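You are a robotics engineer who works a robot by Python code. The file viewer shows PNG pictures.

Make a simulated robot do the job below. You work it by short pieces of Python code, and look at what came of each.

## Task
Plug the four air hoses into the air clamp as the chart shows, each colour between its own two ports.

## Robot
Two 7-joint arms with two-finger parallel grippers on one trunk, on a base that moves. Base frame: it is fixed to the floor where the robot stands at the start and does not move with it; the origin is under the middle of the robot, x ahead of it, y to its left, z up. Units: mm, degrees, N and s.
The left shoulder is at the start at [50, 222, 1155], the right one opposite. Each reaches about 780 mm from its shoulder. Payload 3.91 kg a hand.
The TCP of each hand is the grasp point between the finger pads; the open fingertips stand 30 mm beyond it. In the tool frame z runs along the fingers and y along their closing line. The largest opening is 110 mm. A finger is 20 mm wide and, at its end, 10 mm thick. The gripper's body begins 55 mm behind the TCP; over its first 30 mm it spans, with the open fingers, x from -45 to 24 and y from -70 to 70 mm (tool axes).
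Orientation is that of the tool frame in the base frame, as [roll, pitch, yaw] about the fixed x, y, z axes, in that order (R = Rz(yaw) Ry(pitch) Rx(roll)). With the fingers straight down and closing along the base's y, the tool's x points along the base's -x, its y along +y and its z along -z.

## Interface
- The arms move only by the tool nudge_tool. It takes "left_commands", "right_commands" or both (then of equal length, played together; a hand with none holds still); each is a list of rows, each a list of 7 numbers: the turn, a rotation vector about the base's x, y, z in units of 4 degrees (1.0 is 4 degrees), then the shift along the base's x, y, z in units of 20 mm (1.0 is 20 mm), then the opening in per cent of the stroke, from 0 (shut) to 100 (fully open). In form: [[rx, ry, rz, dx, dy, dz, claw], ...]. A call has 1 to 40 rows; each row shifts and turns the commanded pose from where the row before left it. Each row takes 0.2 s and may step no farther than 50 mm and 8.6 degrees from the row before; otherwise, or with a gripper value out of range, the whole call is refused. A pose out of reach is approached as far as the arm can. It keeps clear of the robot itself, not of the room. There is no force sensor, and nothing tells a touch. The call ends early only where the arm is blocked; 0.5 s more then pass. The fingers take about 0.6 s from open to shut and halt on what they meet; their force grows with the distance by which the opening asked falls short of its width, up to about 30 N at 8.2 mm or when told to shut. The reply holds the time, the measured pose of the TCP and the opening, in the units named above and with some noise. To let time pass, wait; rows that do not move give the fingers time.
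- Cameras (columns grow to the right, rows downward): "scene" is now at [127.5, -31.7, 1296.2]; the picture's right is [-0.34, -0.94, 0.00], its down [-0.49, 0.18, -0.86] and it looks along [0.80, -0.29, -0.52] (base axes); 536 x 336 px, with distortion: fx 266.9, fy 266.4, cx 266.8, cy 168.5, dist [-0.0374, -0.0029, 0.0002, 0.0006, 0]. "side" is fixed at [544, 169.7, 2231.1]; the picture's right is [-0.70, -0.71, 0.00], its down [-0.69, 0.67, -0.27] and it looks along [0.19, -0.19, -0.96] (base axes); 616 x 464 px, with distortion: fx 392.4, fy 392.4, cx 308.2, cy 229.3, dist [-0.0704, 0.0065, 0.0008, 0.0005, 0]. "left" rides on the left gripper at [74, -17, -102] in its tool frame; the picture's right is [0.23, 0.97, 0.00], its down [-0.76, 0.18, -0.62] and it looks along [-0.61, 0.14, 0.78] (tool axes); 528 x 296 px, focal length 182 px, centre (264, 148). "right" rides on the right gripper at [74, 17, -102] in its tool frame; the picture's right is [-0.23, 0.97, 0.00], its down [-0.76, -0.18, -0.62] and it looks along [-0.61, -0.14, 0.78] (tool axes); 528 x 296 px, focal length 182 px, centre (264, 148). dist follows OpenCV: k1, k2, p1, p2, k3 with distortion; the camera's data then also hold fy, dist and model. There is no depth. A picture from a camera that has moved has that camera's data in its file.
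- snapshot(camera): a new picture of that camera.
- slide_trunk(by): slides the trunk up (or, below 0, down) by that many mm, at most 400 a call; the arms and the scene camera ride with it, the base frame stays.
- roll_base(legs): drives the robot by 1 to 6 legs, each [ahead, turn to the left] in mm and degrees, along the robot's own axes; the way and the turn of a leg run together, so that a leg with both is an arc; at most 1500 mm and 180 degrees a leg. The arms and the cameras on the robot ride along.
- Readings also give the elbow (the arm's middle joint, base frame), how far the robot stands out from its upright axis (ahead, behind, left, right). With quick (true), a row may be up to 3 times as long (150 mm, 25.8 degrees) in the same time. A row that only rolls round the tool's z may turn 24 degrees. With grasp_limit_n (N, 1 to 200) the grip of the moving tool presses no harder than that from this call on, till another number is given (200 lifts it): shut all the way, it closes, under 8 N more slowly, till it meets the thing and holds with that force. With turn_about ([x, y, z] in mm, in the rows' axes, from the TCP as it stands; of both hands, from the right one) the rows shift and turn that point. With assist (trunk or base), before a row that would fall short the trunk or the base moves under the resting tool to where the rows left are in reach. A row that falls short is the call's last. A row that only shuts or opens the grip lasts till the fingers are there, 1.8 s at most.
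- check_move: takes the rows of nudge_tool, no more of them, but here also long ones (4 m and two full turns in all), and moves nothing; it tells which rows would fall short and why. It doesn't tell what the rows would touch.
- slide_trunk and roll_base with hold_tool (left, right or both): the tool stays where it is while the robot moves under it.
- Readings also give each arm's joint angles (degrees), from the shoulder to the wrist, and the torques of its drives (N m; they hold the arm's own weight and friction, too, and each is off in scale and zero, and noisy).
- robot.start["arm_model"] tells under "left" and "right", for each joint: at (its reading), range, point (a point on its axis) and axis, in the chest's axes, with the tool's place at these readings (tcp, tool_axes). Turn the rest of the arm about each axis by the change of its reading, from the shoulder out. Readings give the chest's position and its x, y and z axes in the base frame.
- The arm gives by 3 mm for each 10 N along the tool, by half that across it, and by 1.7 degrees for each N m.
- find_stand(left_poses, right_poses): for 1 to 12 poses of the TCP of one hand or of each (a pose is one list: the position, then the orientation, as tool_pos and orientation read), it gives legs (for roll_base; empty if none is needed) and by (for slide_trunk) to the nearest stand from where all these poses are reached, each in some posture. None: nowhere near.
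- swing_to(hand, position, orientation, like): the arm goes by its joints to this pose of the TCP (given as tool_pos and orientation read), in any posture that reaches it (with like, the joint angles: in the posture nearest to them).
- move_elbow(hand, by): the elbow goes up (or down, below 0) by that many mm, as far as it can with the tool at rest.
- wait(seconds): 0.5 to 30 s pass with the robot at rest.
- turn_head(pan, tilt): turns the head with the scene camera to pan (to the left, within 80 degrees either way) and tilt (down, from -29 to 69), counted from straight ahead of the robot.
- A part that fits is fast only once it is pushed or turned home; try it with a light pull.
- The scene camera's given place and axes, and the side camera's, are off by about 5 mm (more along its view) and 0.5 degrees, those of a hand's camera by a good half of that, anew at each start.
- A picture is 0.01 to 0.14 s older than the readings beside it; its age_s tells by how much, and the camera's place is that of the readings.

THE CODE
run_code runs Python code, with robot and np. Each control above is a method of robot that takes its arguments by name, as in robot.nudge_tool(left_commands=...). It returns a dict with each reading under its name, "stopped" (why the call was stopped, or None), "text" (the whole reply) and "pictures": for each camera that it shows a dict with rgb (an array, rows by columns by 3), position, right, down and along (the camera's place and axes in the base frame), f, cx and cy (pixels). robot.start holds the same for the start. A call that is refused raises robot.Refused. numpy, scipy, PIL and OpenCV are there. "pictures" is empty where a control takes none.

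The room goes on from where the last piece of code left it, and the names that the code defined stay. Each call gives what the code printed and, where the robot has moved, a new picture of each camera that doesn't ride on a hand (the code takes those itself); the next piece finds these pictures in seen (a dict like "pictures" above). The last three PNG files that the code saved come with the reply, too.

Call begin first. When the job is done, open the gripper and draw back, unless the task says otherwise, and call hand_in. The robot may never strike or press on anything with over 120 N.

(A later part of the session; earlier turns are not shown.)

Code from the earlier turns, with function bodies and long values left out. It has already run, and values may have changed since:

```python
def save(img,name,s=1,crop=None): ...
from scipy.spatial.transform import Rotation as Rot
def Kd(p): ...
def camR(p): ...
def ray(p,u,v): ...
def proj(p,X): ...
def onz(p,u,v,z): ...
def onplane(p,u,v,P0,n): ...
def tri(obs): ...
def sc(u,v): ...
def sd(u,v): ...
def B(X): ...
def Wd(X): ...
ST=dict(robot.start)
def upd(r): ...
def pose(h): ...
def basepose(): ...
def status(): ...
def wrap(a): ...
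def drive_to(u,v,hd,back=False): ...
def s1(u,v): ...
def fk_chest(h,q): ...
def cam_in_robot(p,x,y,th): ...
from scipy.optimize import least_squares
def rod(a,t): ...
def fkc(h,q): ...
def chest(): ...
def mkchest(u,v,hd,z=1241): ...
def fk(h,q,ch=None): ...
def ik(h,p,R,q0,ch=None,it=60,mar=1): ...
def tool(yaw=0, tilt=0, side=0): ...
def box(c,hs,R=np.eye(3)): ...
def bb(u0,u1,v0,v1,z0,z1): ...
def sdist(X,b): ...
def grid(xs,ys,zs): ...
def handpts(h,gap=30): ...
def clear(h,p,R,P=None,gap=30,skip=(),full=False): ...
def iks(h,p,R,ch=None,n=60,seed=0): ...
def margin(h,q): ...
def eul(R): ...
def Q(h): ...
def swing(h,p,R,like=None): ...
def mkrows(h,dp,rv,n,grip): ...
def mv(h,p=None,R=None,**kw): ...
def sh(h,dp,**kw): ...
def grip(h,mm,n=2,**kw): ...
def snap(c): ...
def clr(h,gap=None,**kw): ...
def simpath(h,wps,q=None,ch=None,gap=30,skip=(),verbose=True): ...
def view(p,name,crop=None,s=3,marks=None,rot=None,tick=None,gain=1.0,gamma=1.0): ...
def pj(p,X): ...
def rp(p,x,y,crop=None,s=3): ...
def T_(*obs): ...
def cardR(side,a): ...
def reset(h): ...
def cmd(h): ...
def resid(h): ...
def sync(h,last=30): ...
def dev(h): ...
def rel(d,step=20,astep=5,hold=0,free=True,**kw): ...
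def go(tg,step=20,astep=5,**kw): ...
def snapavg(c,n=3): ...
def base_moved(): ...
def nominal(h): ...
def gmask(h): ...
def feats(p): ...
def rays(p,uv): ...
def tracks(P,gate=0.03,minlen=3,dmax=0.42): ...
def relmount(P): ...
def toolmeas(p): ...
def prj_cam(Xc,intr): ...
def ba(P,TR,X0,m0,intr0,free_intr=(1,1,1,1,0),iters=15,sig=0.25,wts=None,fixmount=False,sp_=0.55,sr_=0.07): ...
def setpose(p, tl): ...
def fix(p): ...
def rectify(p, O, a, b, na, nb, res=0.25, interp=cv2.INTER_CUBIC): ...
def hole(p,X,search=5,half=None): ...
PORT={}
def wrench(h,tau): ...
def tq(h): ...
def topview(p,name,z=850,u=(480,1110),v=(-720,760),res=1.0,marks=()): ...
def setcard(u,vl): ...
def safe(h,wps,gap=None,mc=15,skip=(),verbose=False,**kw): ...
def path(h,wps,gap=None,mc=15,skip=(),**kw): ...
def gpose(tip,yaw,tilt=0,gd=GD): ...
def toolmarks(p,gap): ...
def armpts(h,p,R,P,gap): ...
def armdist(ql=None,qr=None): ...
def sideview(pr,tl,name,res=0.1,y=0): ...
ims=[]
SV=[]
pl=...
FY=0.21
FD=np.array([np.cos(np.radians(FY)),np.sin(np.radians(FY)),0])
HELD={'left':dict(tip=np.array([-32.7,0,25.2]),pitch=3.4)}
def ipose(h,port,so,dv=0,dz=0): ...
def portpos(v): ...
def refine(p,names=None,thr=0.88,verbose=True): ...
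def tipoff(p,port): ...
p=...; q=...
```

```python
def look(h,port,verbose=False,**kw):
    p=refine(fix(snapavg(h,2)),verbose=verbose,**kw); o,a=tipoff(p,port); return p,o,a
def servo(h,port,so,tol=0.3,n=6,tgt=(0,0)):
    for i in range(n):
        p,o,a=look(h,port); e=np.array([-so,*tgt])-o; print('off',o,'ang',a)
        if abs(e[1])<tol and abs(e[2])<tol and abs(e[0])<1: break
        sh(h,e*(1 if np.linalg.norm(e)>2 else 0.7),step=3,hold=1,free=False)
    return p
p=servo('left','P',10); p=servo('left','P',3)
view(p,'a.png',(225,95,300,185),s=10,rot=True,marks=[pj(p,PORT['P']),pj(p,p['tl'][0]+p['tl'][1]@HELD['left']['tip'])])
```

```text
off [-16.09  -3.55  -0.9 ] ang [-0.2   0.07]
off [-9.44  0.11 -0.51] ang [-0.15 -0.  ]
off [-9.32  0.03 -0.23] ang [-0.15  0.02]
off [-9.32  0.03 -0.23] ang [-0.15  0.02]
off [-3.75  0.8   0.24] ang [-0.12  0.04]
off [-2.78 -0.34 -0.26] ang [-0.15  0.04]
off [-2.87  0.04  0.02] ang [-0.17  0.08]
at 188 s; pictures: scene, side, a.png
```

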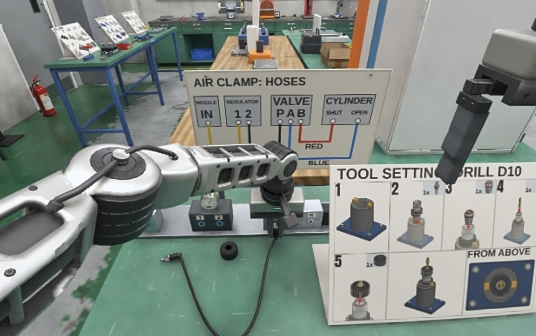

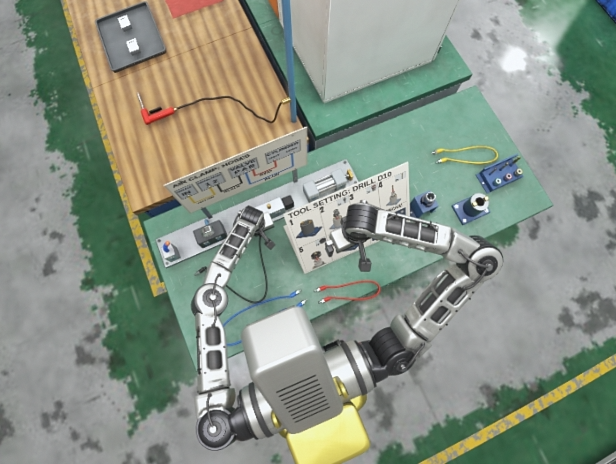

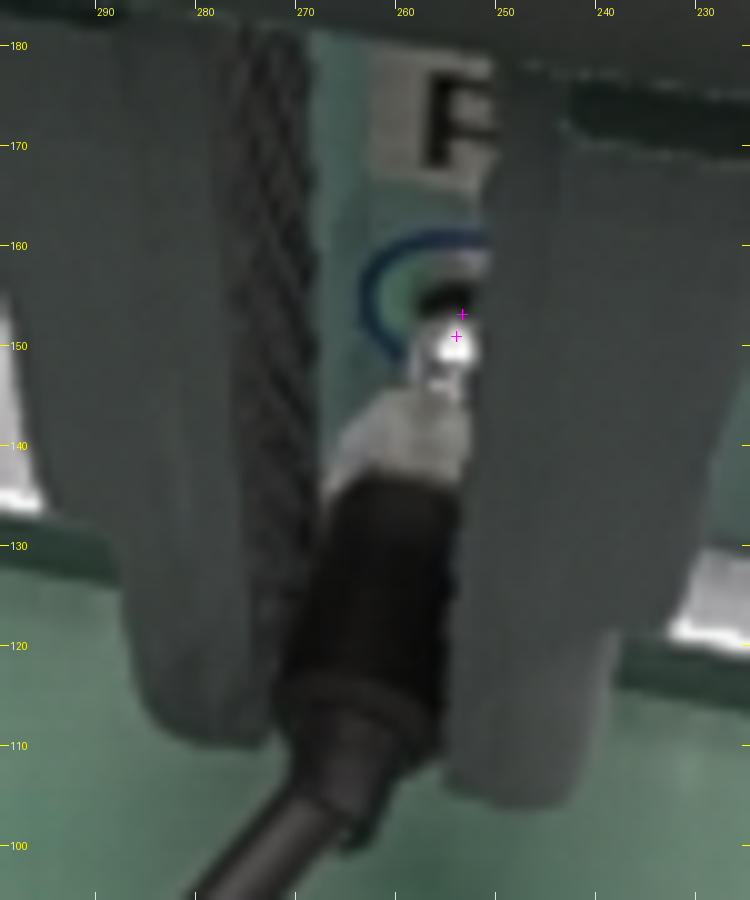

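```python
def strip(ps,name,crop=None,s=5):
    ims=[np.array(view(p,None,crop or ((235,90,285,180) if p['cam']=='left' else (243,90,293,180)),s=s,rot=True)) for p in ps]
    n=6; ims+= [np.zeros_like(ims[0])]*((-len(ims))%n if len(ims)>n else 0)
    save(np.vstack([np.hstack(ims[i:i+n]) for i in range(0,len(ims),n)]),name)
def push(h,port,steps,stoplag=3.5):
    global PU
    out=[]
    for d in steps:
        sh(h,d*FD,step=2,hold=1,free=False); PU['c']+=d
        p,o,a=look(h,port); w=wrench(h,tq(h)-PU['t0']); out.append(p)
        print('cmd %.1f'%PU['c'],'off',o,'lag %.1f'%(PU['c']-o[0]),'ang',a,'F',w[:3],'gap',ST[h+'_finger_gap'])
        if abs(PU['c']-o[0])>stoplag: break
    return out
def pstart(h,port):
    global PU
    p,o,a=look(h,port); PU=dict(c=o[0],t0=tq(h)); return p
ps=[pstart('left','P')]+push('left','P',[2]*9)
strip(ps,'a.png')
```

```text
cmd -0.9 off [-0.81  0.15  0.67] lag -0.1 ang [-0.07  0.08] F [ 4.44 -3.47 -2.29] gap 12.6
cmd 1.1 off [ 1.07 -0.46  0.42] lag 0.1 ang [-0.12  0.03] F [-7.75  4.08  1.3 ] gap 12.6
cmd 3.1 off [ 2.44  0.14 -0.07] lag 0.7 ang [-0.1   0.05] F [ 5.57 -3.44 -2.16] gap 12.6
cmd 5.1 off [ 3.27  0.21 -0.01] lag 1.9 ang [-0.15 -0.08] F [ 8.36 -4.84 -2.89] gap 12.6
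cmd 7.1 off [ 4.36  0.12 -0.11] lag 2.8 ang [-0.11 -0.2 ] F [14.96 -7.83 -4.33] gap 12.6
cmd 9.1 off [6.74 0.09 0.06] lag 2.4 ang [-0.12 -0.17] F [15.66 -8.27 -4.65] gap 12.6
cmd 11.1 off [ 7.42  0.03 -0.04] lag 3.7 ang [ 0.06 -0.28] F [-6.53  3.61  2.11] gap 12.6
at 192 s; pictures: scene, side, a.png
```

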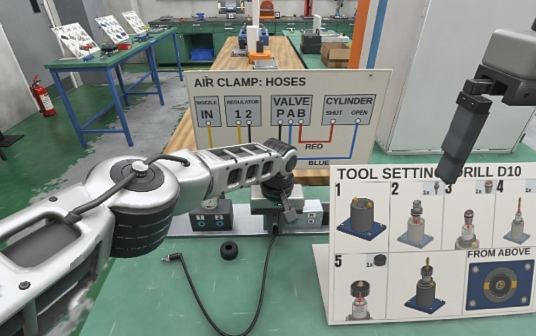

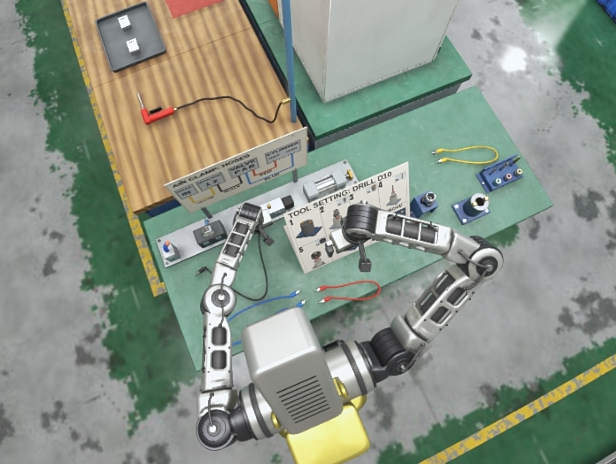

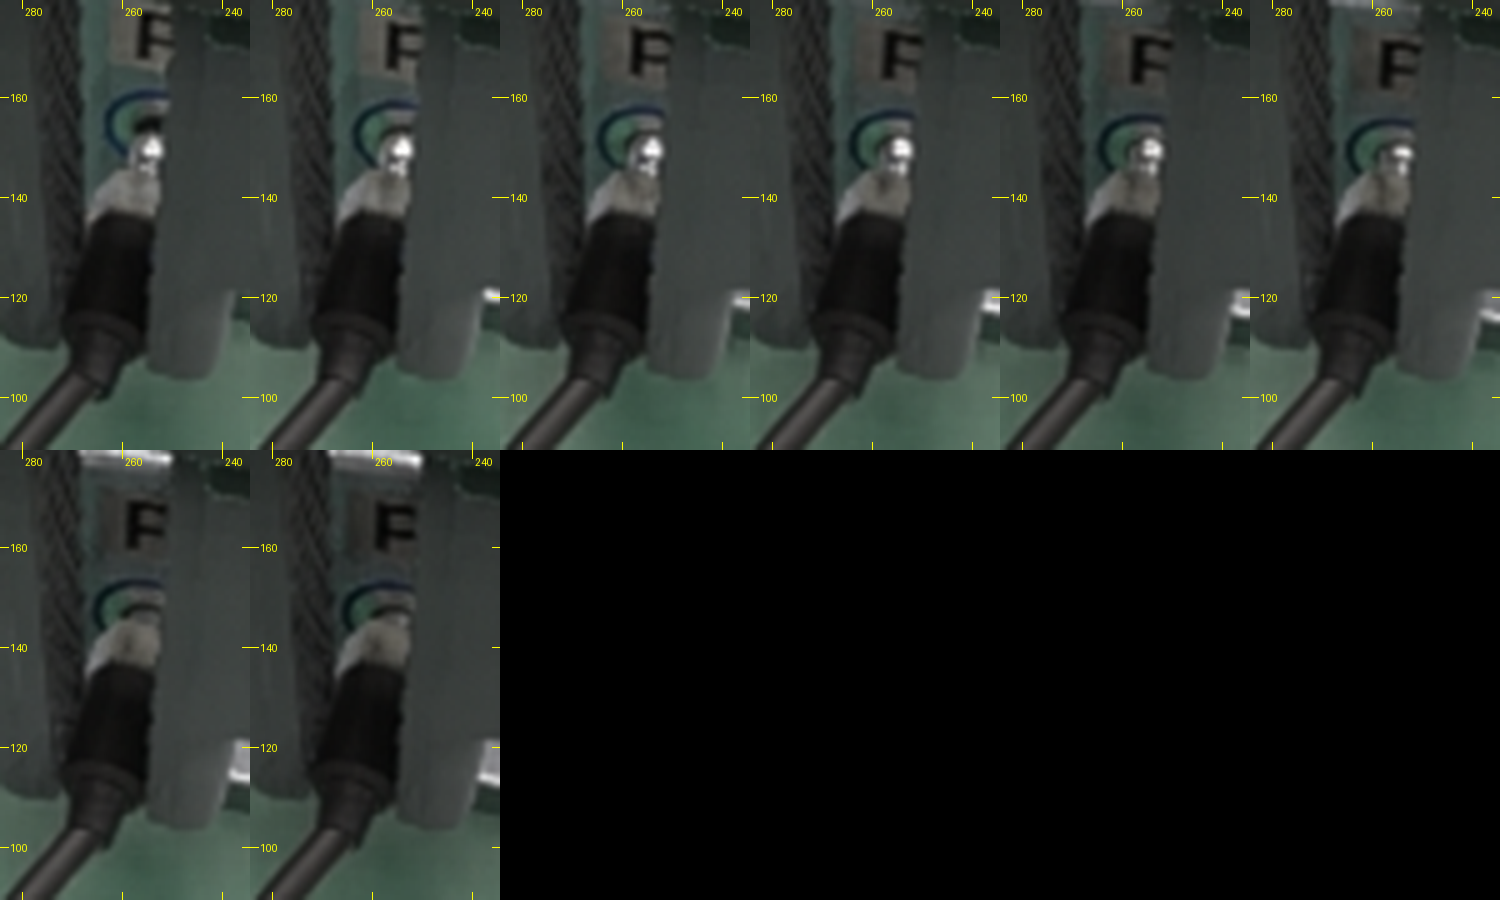

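```python
ps=push('left','P',[1.5]*8,stoplag=5.5)
strip(ps,'a.png'); status()
```

```text
cmd 12.6 off [7.68 0.16 0.03] lag 4.9 ang [-0.09 -0.44] F [ 23.77 -12.01  -7.13] gap 12.6
cmd 14.1 off [ 8.33  0.04 -0.04] lag 5.8 ang [-0.06 -0.57] F [ 27.63 -12.83  -7.93] gap 12.6
t 192.9 base [290.69 398.17  -1.3 ] chest [ 290.64  397.72 1240.8 ] trunk [-483.0, 0.0] out [608.0, 293.0, 293.0, 531.0]
left [857.06 359.56 916.1 ] x [-0.999, -0.002, -0.049] z [0.049, 0.002, -0.999] gap 12.6 elb [ 623.8   522.64 1184.9 ] q [80.6, -13.9, -114.1, 25.2, 104.1, -70.6, 40.7]
right [ 620.37  149.4  1250.  ] x [-1.0, -0.007, -0.002] z [0.002, 0.0, -1.0] gap 110.2 elb [ 449.6   -71.66 1366.7 ] q [138.9, 58.0, -106.9, 115.1, 123.4, -102.1, 55.1]
at 193 s; pictures: scene, side, a.png
```

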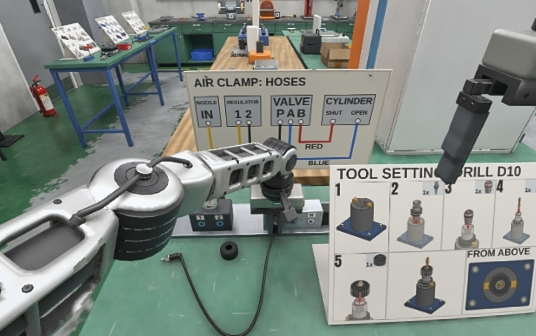

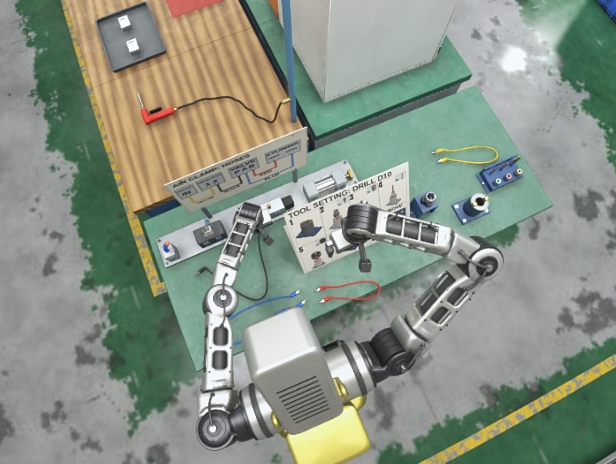

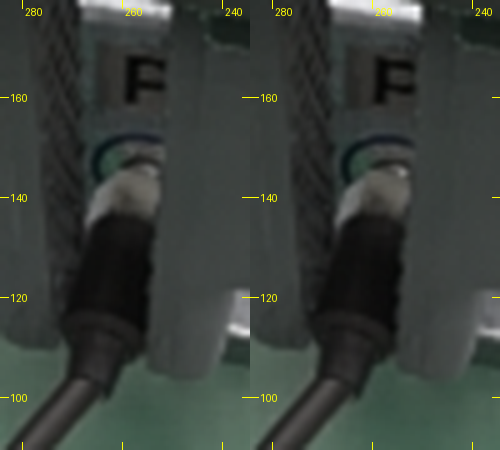

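```python
ps=ps[-1:]+push('left','P',[1.2]*3,stoplag=7.5)
strip(ps,'a.png',s=8); print(Q('left'))
```

```text
cmd 15.3 off [ 8.9   0.08 -0.08] lag 6.4 ang [-0.03 -0.78] F [ 25.84 -11.83  -6.81] gap 12.6
cmd 16.5 off [ 9.45 -0.03 -0.06] lag 7.1 ang [-0.04 -0.84] F [ 28.97 -13.13  -7.66] gap 12.6
cmd 17.7 off [12.12  0.03 -0.3 ] lag 5.6 ang [-0.04 -0.79] F [ 30.93 -16.08  -8.71] gap 12.6
[  79.2  -16.6 -113.5   18.7  104.4  -71.8   37.2]
at 195 s; pictures: scene, side, a.png
```

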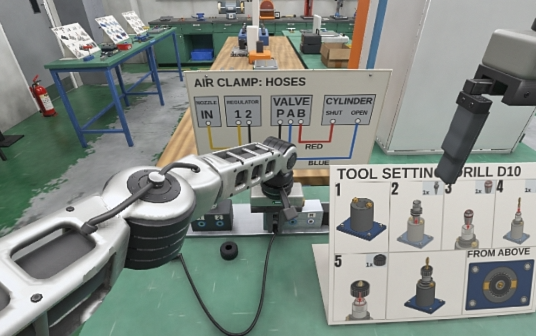

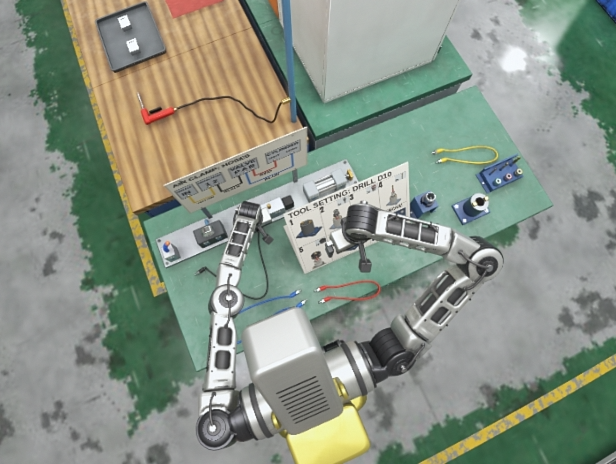

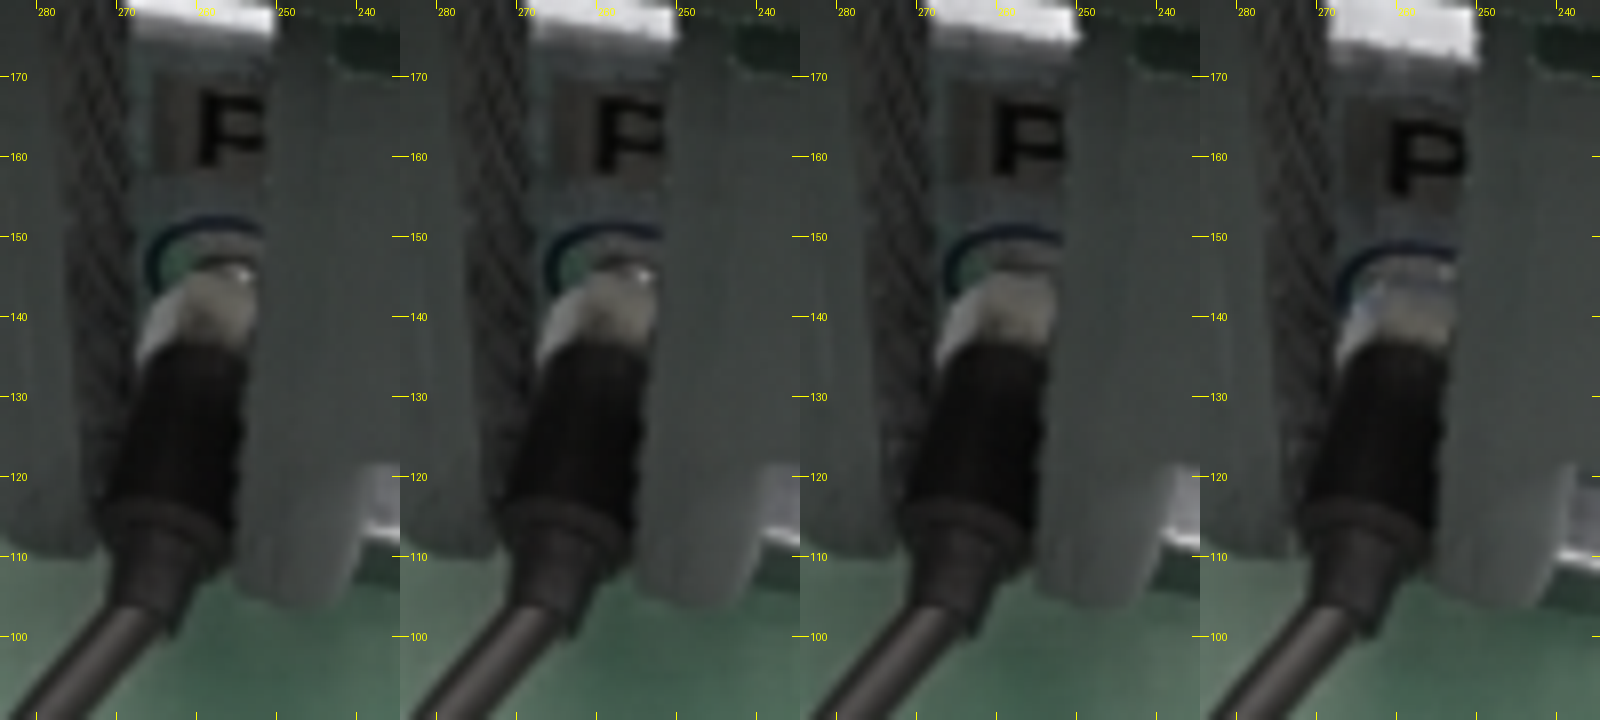

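```python
ps=push('left','P',[0.8],stoplag=8)
ps+=push('left','P',[-3,-3,-1.5,-1.2],stoplag=8)
strip(ps,'a.png',s=6)
```

```text
cmd 18.5 off [12.71  0.   -0.28] lag 5.8 ang [-0.02 -0.65] F [20.1  -9.59 -5.06] gap 12.6
cmd 15.5 off [12.69  0.02 -0.17] lag 2.8 ang [-0.07 -0.45] F [-9.   5.6  4.3] gap 12.6
cmd 12.5 off [12.63  0.08 -0.09] lag -0.1 ang [-0.13 -0.09] F [-5.07  2.17  3.01] gap 12.6
cmd 11.0 off [12.65  0.05 -0.05] lag -1.6 ang [-0.18  0.33] F [-9.61  4.    4.1 ] gap 12.6
cmd 9.8 off [12.7  -0.03 -0.09] lag -2.9 ang [-0.09  0.44] F [-13.06   4.57   5.45] gap 12.6
at 197 s; pictures: scene, side, a.png
```

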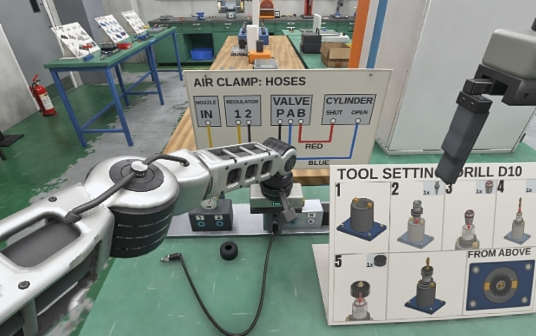

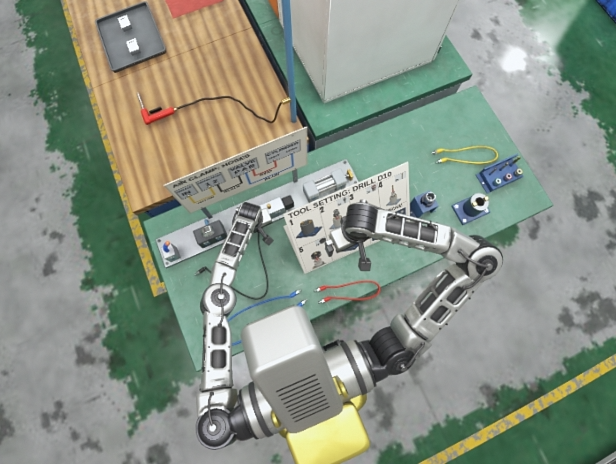

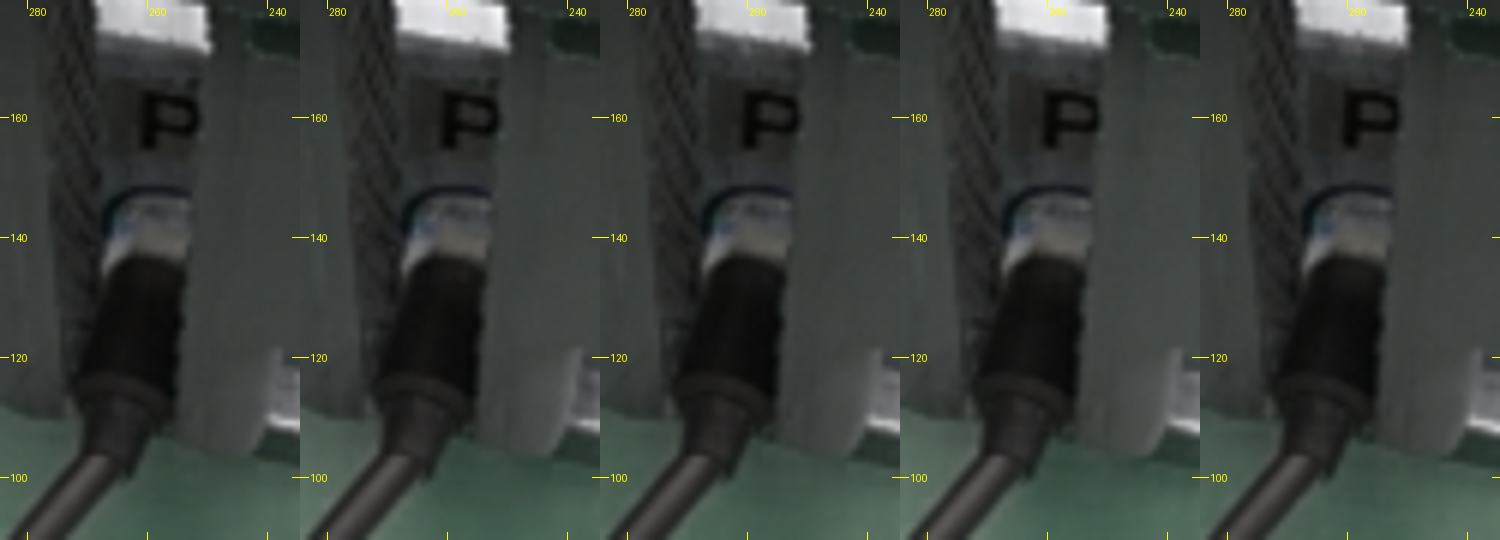

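```python
push('left','P',[2.8],stoplag=8)
grip('left',30,n=3)
sh('left',[-12,0,12],step=4,free=False); sh('left',[-25,0,35],step=8)
pP=refine(fix(snapavg('left')))
path('left',[([790,480,1020],tool(10,-5)),([780,600,990],tool(30,0))])
grip('left',110,n=3)
p=fix(snapavg('left'))
view(pP,'a.png',(150,20,380,180),s=5,rot=True)
topview(p,'b.png',z=856.5,u=(700,900),v=(500,720),res=0.25)
view(p,'c.png',rot=True,s=2); status()
```

```text
cmd 12.6 off [12.64  0.04 -0.06] lag -0.0 ang [-0.14  0.27] F [-8.84  3.02  3.86] gap 12.6
holes [('IN', 0.95), ('1', 0.96), ('2', 0.96), ('B', 0.94)] corr [ 0.16 -1.43 -0.19 -0.09 -0.   -0.04] res px [-0.04 -0.03  0.04  0.04 -0.05 -0.04 -0.06  0.01]
t 207.1 base [290.69 398.17  -1.3 ] chest [ 291.51  397.4  1242.5 ] trunk [-483.0, 0.0] out [533.0, 293.0, 467.0, 532.0]
left [780.55 599.07 988.9 ] x [-0.867, -0.498, 0.002] z [-0.001, -0.002, -1.0] gap 109.7 elb [ 590.82  780.84 1293.3 ] q [104.9, 38.1, -124.1, 91.1, 102.4, -65.4, 78.1]
right [ 621.5  149.5 1250.1] x [-1.0, -0.007, 0.0] z [-0.0, 0.0, -1.0] gap 110.2 elb [ 449.93  -72.28 1367.  ] q [138.8, 58.1, -106.9, 115.3, 123.3, -102.0, 55.2]
at 207 s; pictures: scene, side, a.png, b.png, c.png
```

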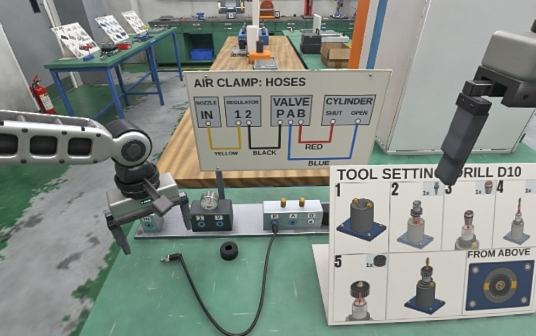

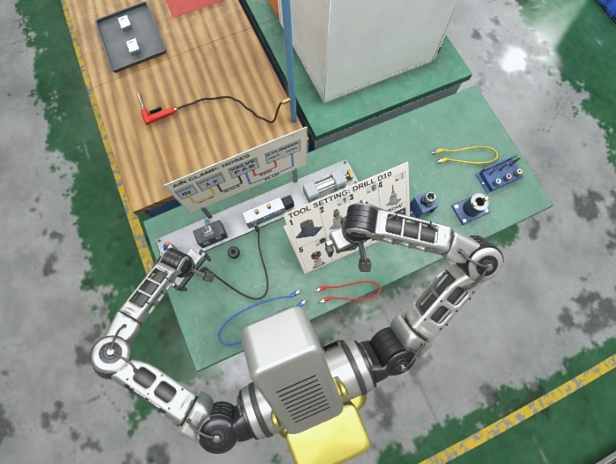

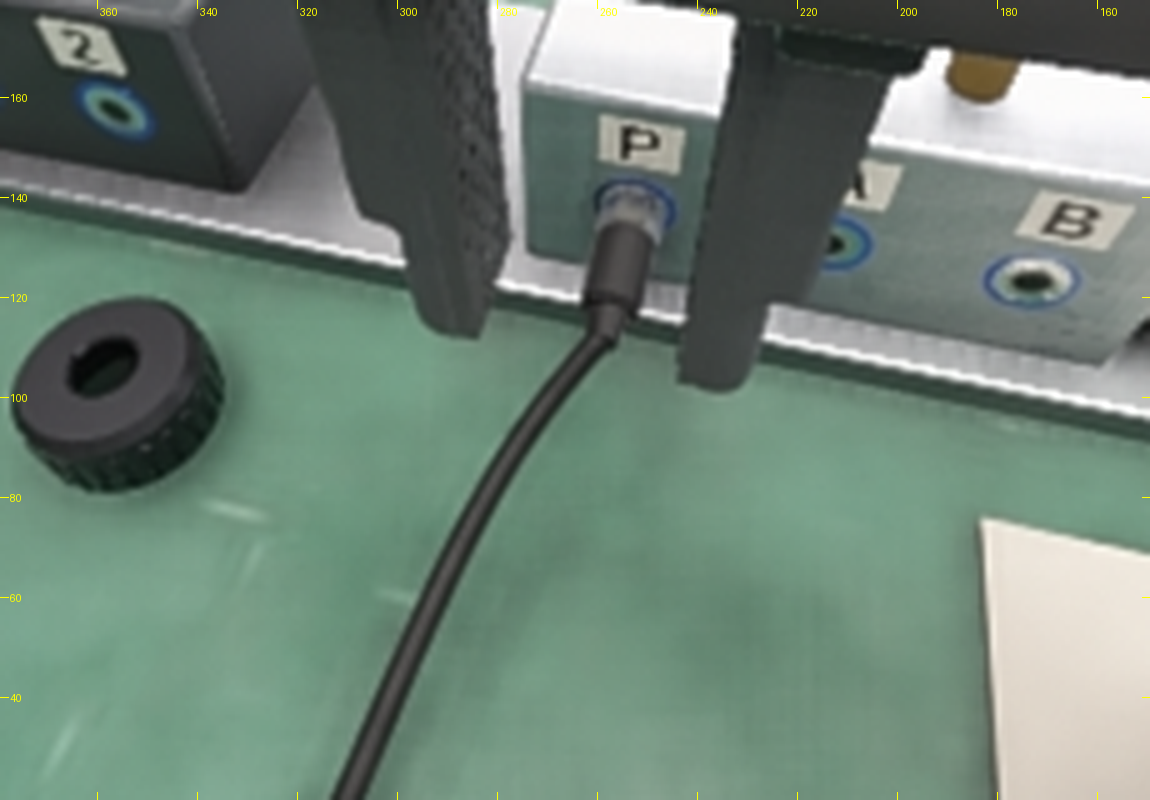

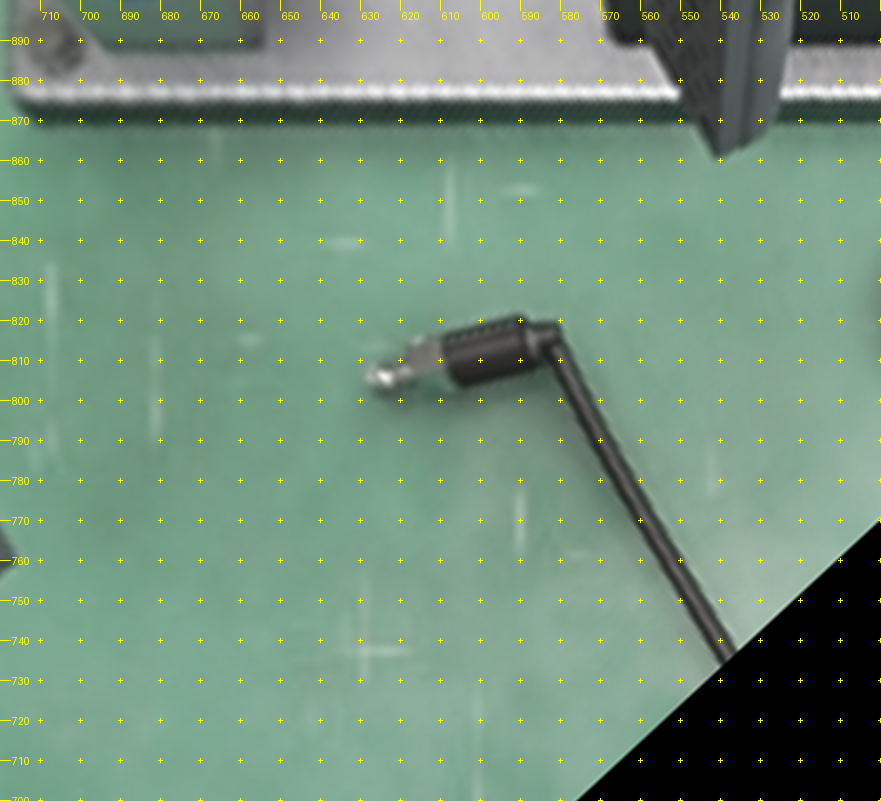

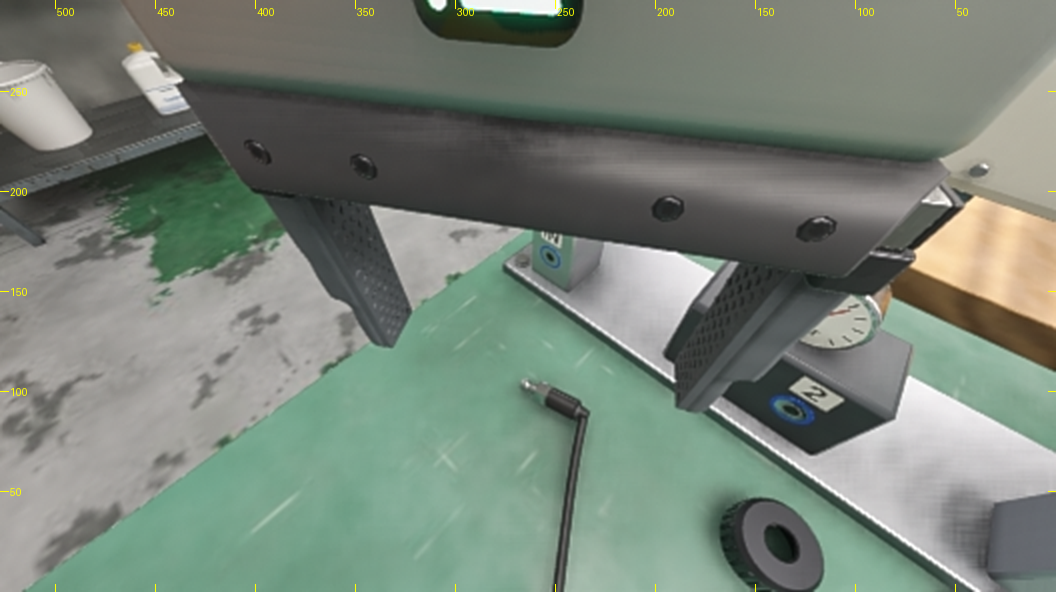

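```python
pv1=p
pg,Rg=gpose([805.5,628.5],102.7)
grip('left',40)
path('left',[(pg+[0,0,90],tool(70,0)),(pg+[0,0,70],Rg),(pg+[0,0,25],Rg)],hold=1)
pv2=fix(snapavg('left')); print(pv2['tl'][0],pg,Q('left'))
a=topview(pv1,None,z=856.5,u=(780,840),v=(560,640),res=0.1); b=topview(pv2,None,z=856.5,u=(780,840),v=(560,640),res=0.1,marks=toolmarks(pv2,40))
save(np.hstack([a,b]),'a.png')
```

```text
[811.59 597.64 905.93] [812.54 597.28 881.5 ] [  92.9   30.2 -125.7   75.2  102.7  -57.8  144.6]
at 214 s; pictures: scene, side, a.png
```

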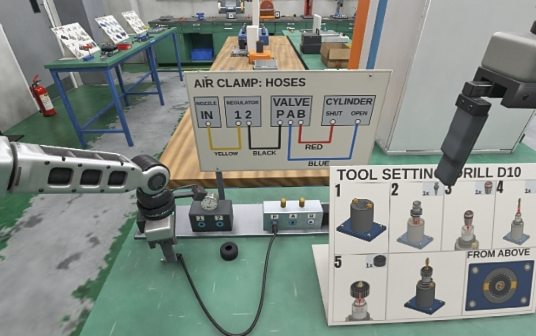

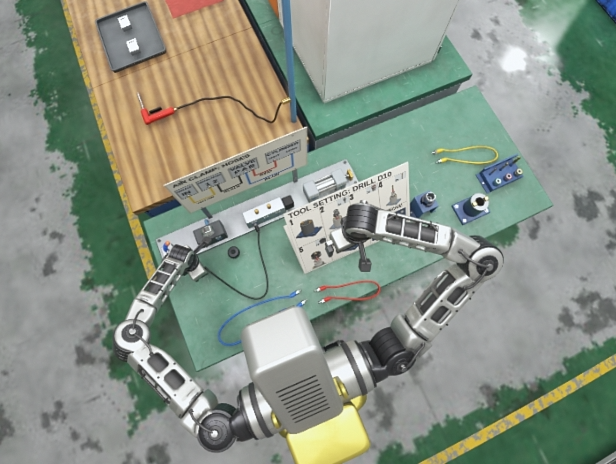

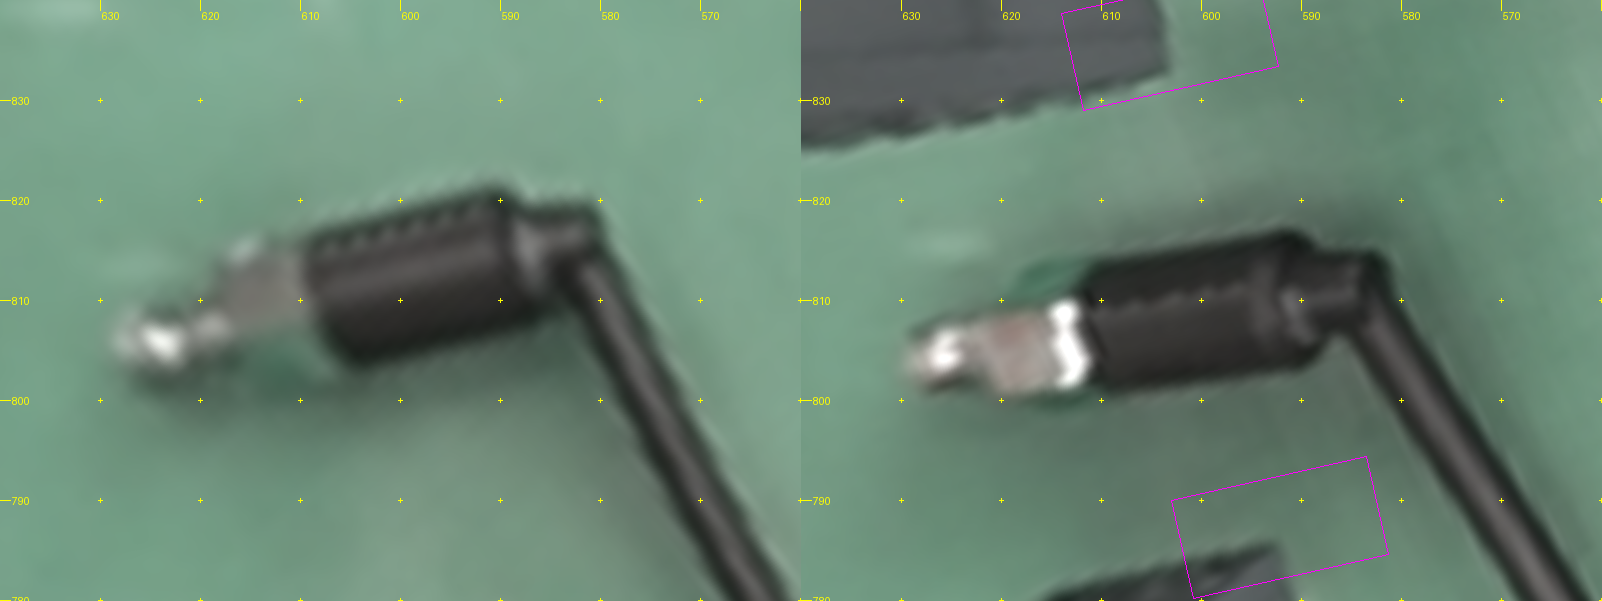

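```python
grip('left',110)
vs=[]
for d,R_ in (([-25,0,75],tool(100,0,-0)),([-15,0,45],tool(30,-15)),([0,0,50],tool(102,0))):
    path('left',[(pg+d,R_)],hold=1); vs.append(fix(snapavg('left')))
print([B(p['position']) for p in vs])
ims=[np.array(topview(p,None,z=856.5,u=(785,835),v=(565,640),res=0.1)) for p in vs+[pv1]]
save(np.vstack([np.hstack(ims[:2]),np.hstack(ims[2:])]),'a.png')
```

```text
[812.54 597.28 931.5 ] (True, 23.33230994063615, (13.8, 'finger', 'reg'), array([  91.87,   34.21, -116.15,   78.23,   97.12,  -65.82,  145.51]))
Traceback (most recent call last):
  File "code47", line 5, in <module>
    path('left',[(pg+d,R_)],hold=1); vs.append(fix(snapavg('left')))
    ~~~~^^^^^^^^^^^^^^^^^^^^^^^^^^^
  File "code30", line 16, in path
    for w in safe(h,wps,gap,mc,skip): mv(h,*w,**kw)
             ~~~~^^^^^^^^^^^^^^^^^^^
  File "code30", line 13, in safe
    raise RuntimeError('path not safe')
RuntimeError: path not safe
at 219 s; pictures: scene, side
```

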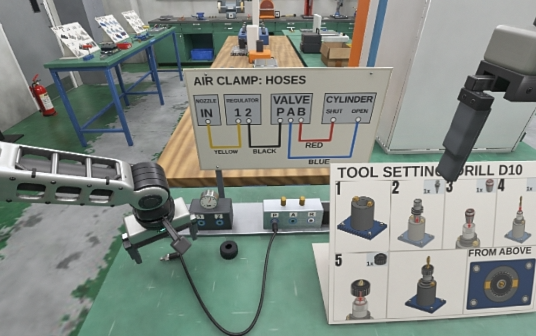

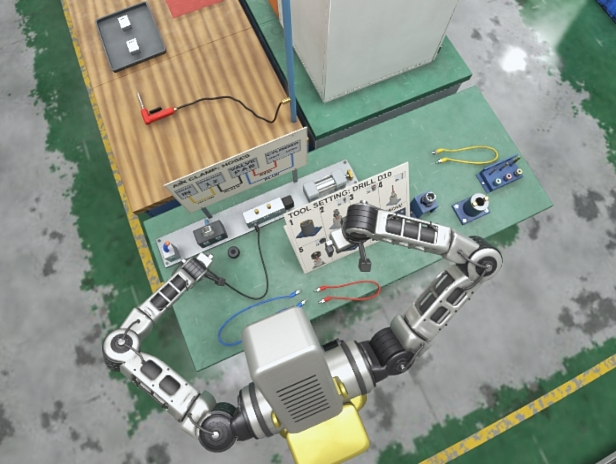

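```python
allv=vs+[pv1,pv2]
print([B(p['position']) for p in allv])
ims=[np.array(topview(p,None,z=856.5,u=(785,835),v=(565,640),res=0.1)) for p in allv]
save(np.vstack([np.hstack(ims[:2]),np.hstack(ims[2:])]),'a.png')
```

```text
[array([ 812.04,  530.2 , 1057.15]), array([ 720.86,  537.51, 1004.46]), array([ 725.83,  550.24, 1088.97]), array([ 841.57,  531.39, 1006.35])]
at 219 s; pictures: a.png
```

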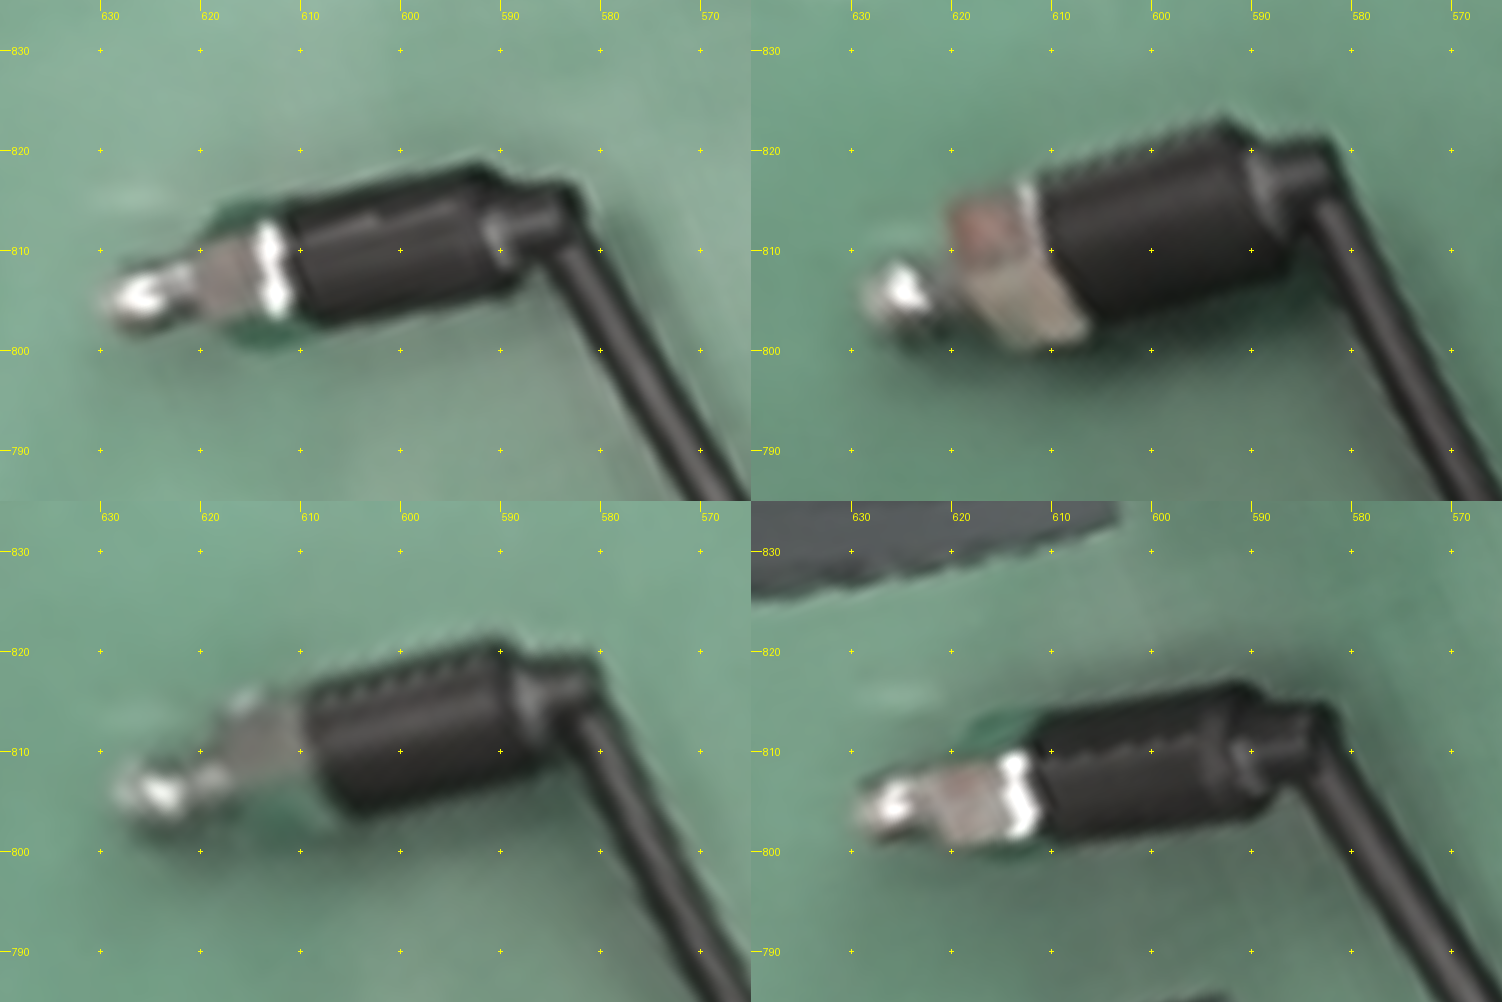

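```python
pg,Rg=gpose([804.6,629.4],99.8); pg=pg+[0,0,2]
grip('left',34)
path('left',[(pg+[0,0,55],Rg),(pg+[0,0,25],Rg)],hold=1)
def settle(h,tgt,n=2):
    # corrects the commanded pose by the mean of reading and picture data
    p=fix(snapavg(h,1)); e=np.array(tgt)-p['tl'][0]; print('settle',e); return e
e=settle('left',pg+[0,0,25])
sh('left',e*0.7+[0,0,-25],step=5,hold=1,free=False)
pa=fix(snapavg('left')); print(pa['tl'][0],pg)
print(grip('left',0,n=5)); pb=fix(snapavg('left'))
sh('left',[0,0,40],step=6,hold=1); pc=fix(snapavg('left')); print(ST['left_finger_gap'])
strip([pa,pb,pc],'a.png',(225,85,300,180),s=7)
```

```text
settle [0.97 0.01 0.5 ]
[809.6  597.21 882.97] [810.05 597.87 883.5 ]
13.3
13.3
at 229 s; pictures: scene, side, a.png
```

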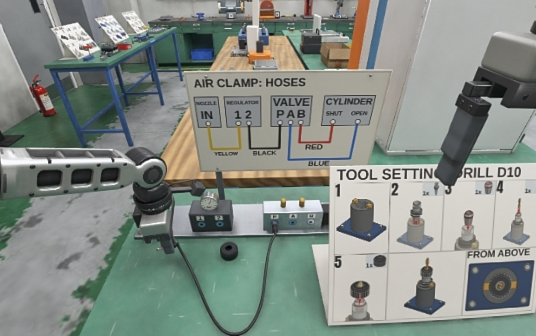

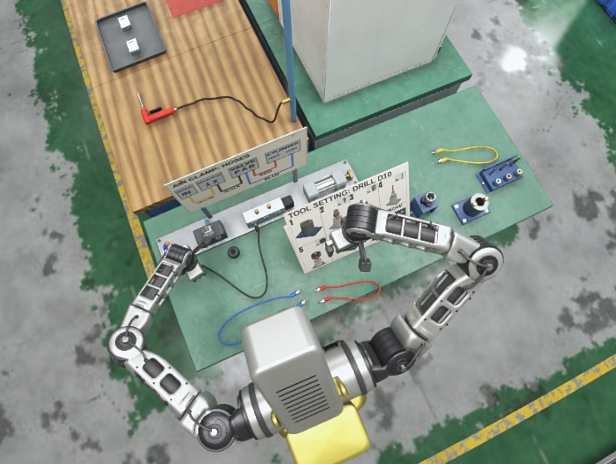

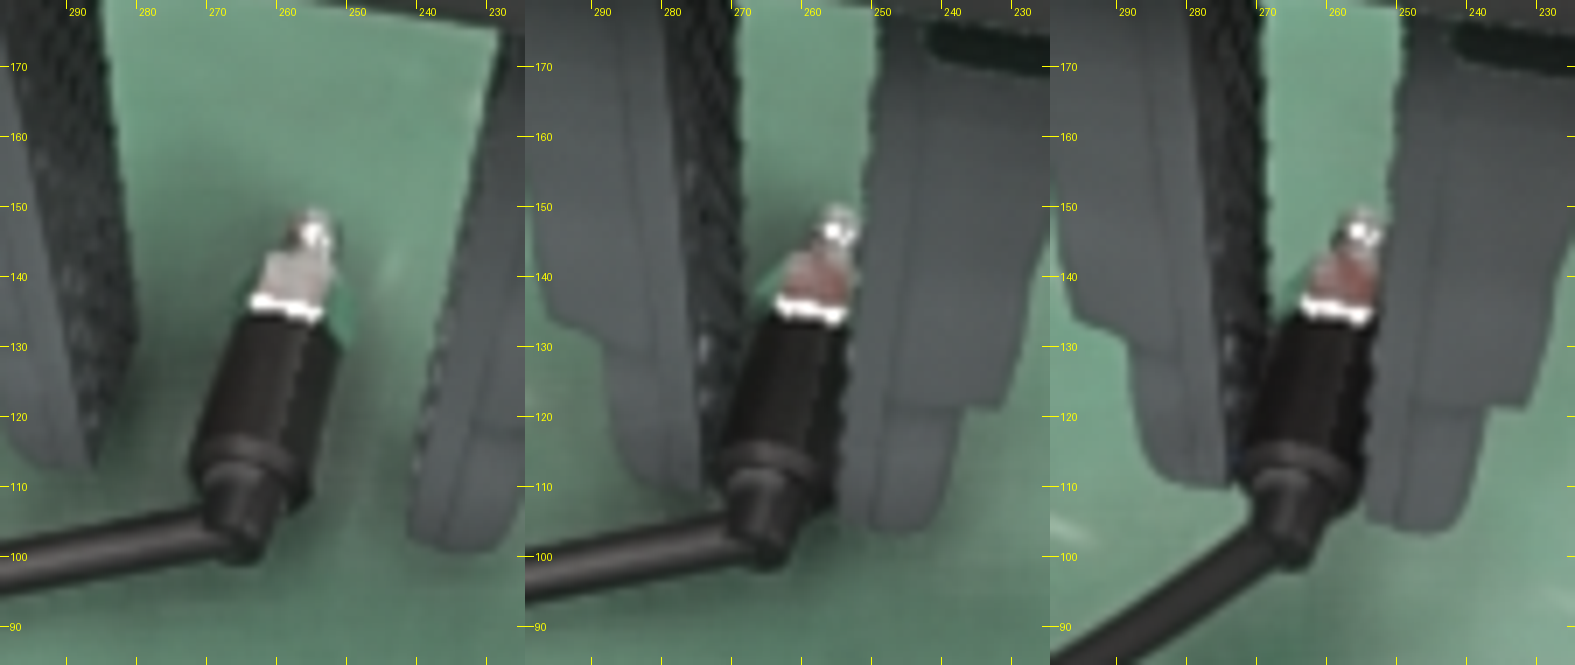

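```python
path('left',[([795,595,950],tool(50,0)),([770,585,985],tool(0,0)),([760,580,995],tool(-18,0))],step=10)
path('right',[([680,330,1150],tool(35,-20)),([720,460,1030],tool(65,-50)),([748,512,965],tool(72,-60))],hold=1,mc=25)
ims=[]
for P_,yw in (([760,580,995],-18),([756,574,1002],-16)):
    path('left',[(P_,tool(yw,0))],step=10,hold=2); print(armdist())
    pl=fix(snapavg('left')); pr=fix(snapavg('right',4)); SV.append((pl,pr))
    ims.append(np.array(sideview(pr,pl['tl'],None)))
save(np.vstack(ims),'a.png')
view(pl,'b.png',(225,85,300,180),s=8,rot=True)
```

```text
31.353829476825673
29.78862336614232
at 244 s; pictures: scene, side, a.png, b.png
```

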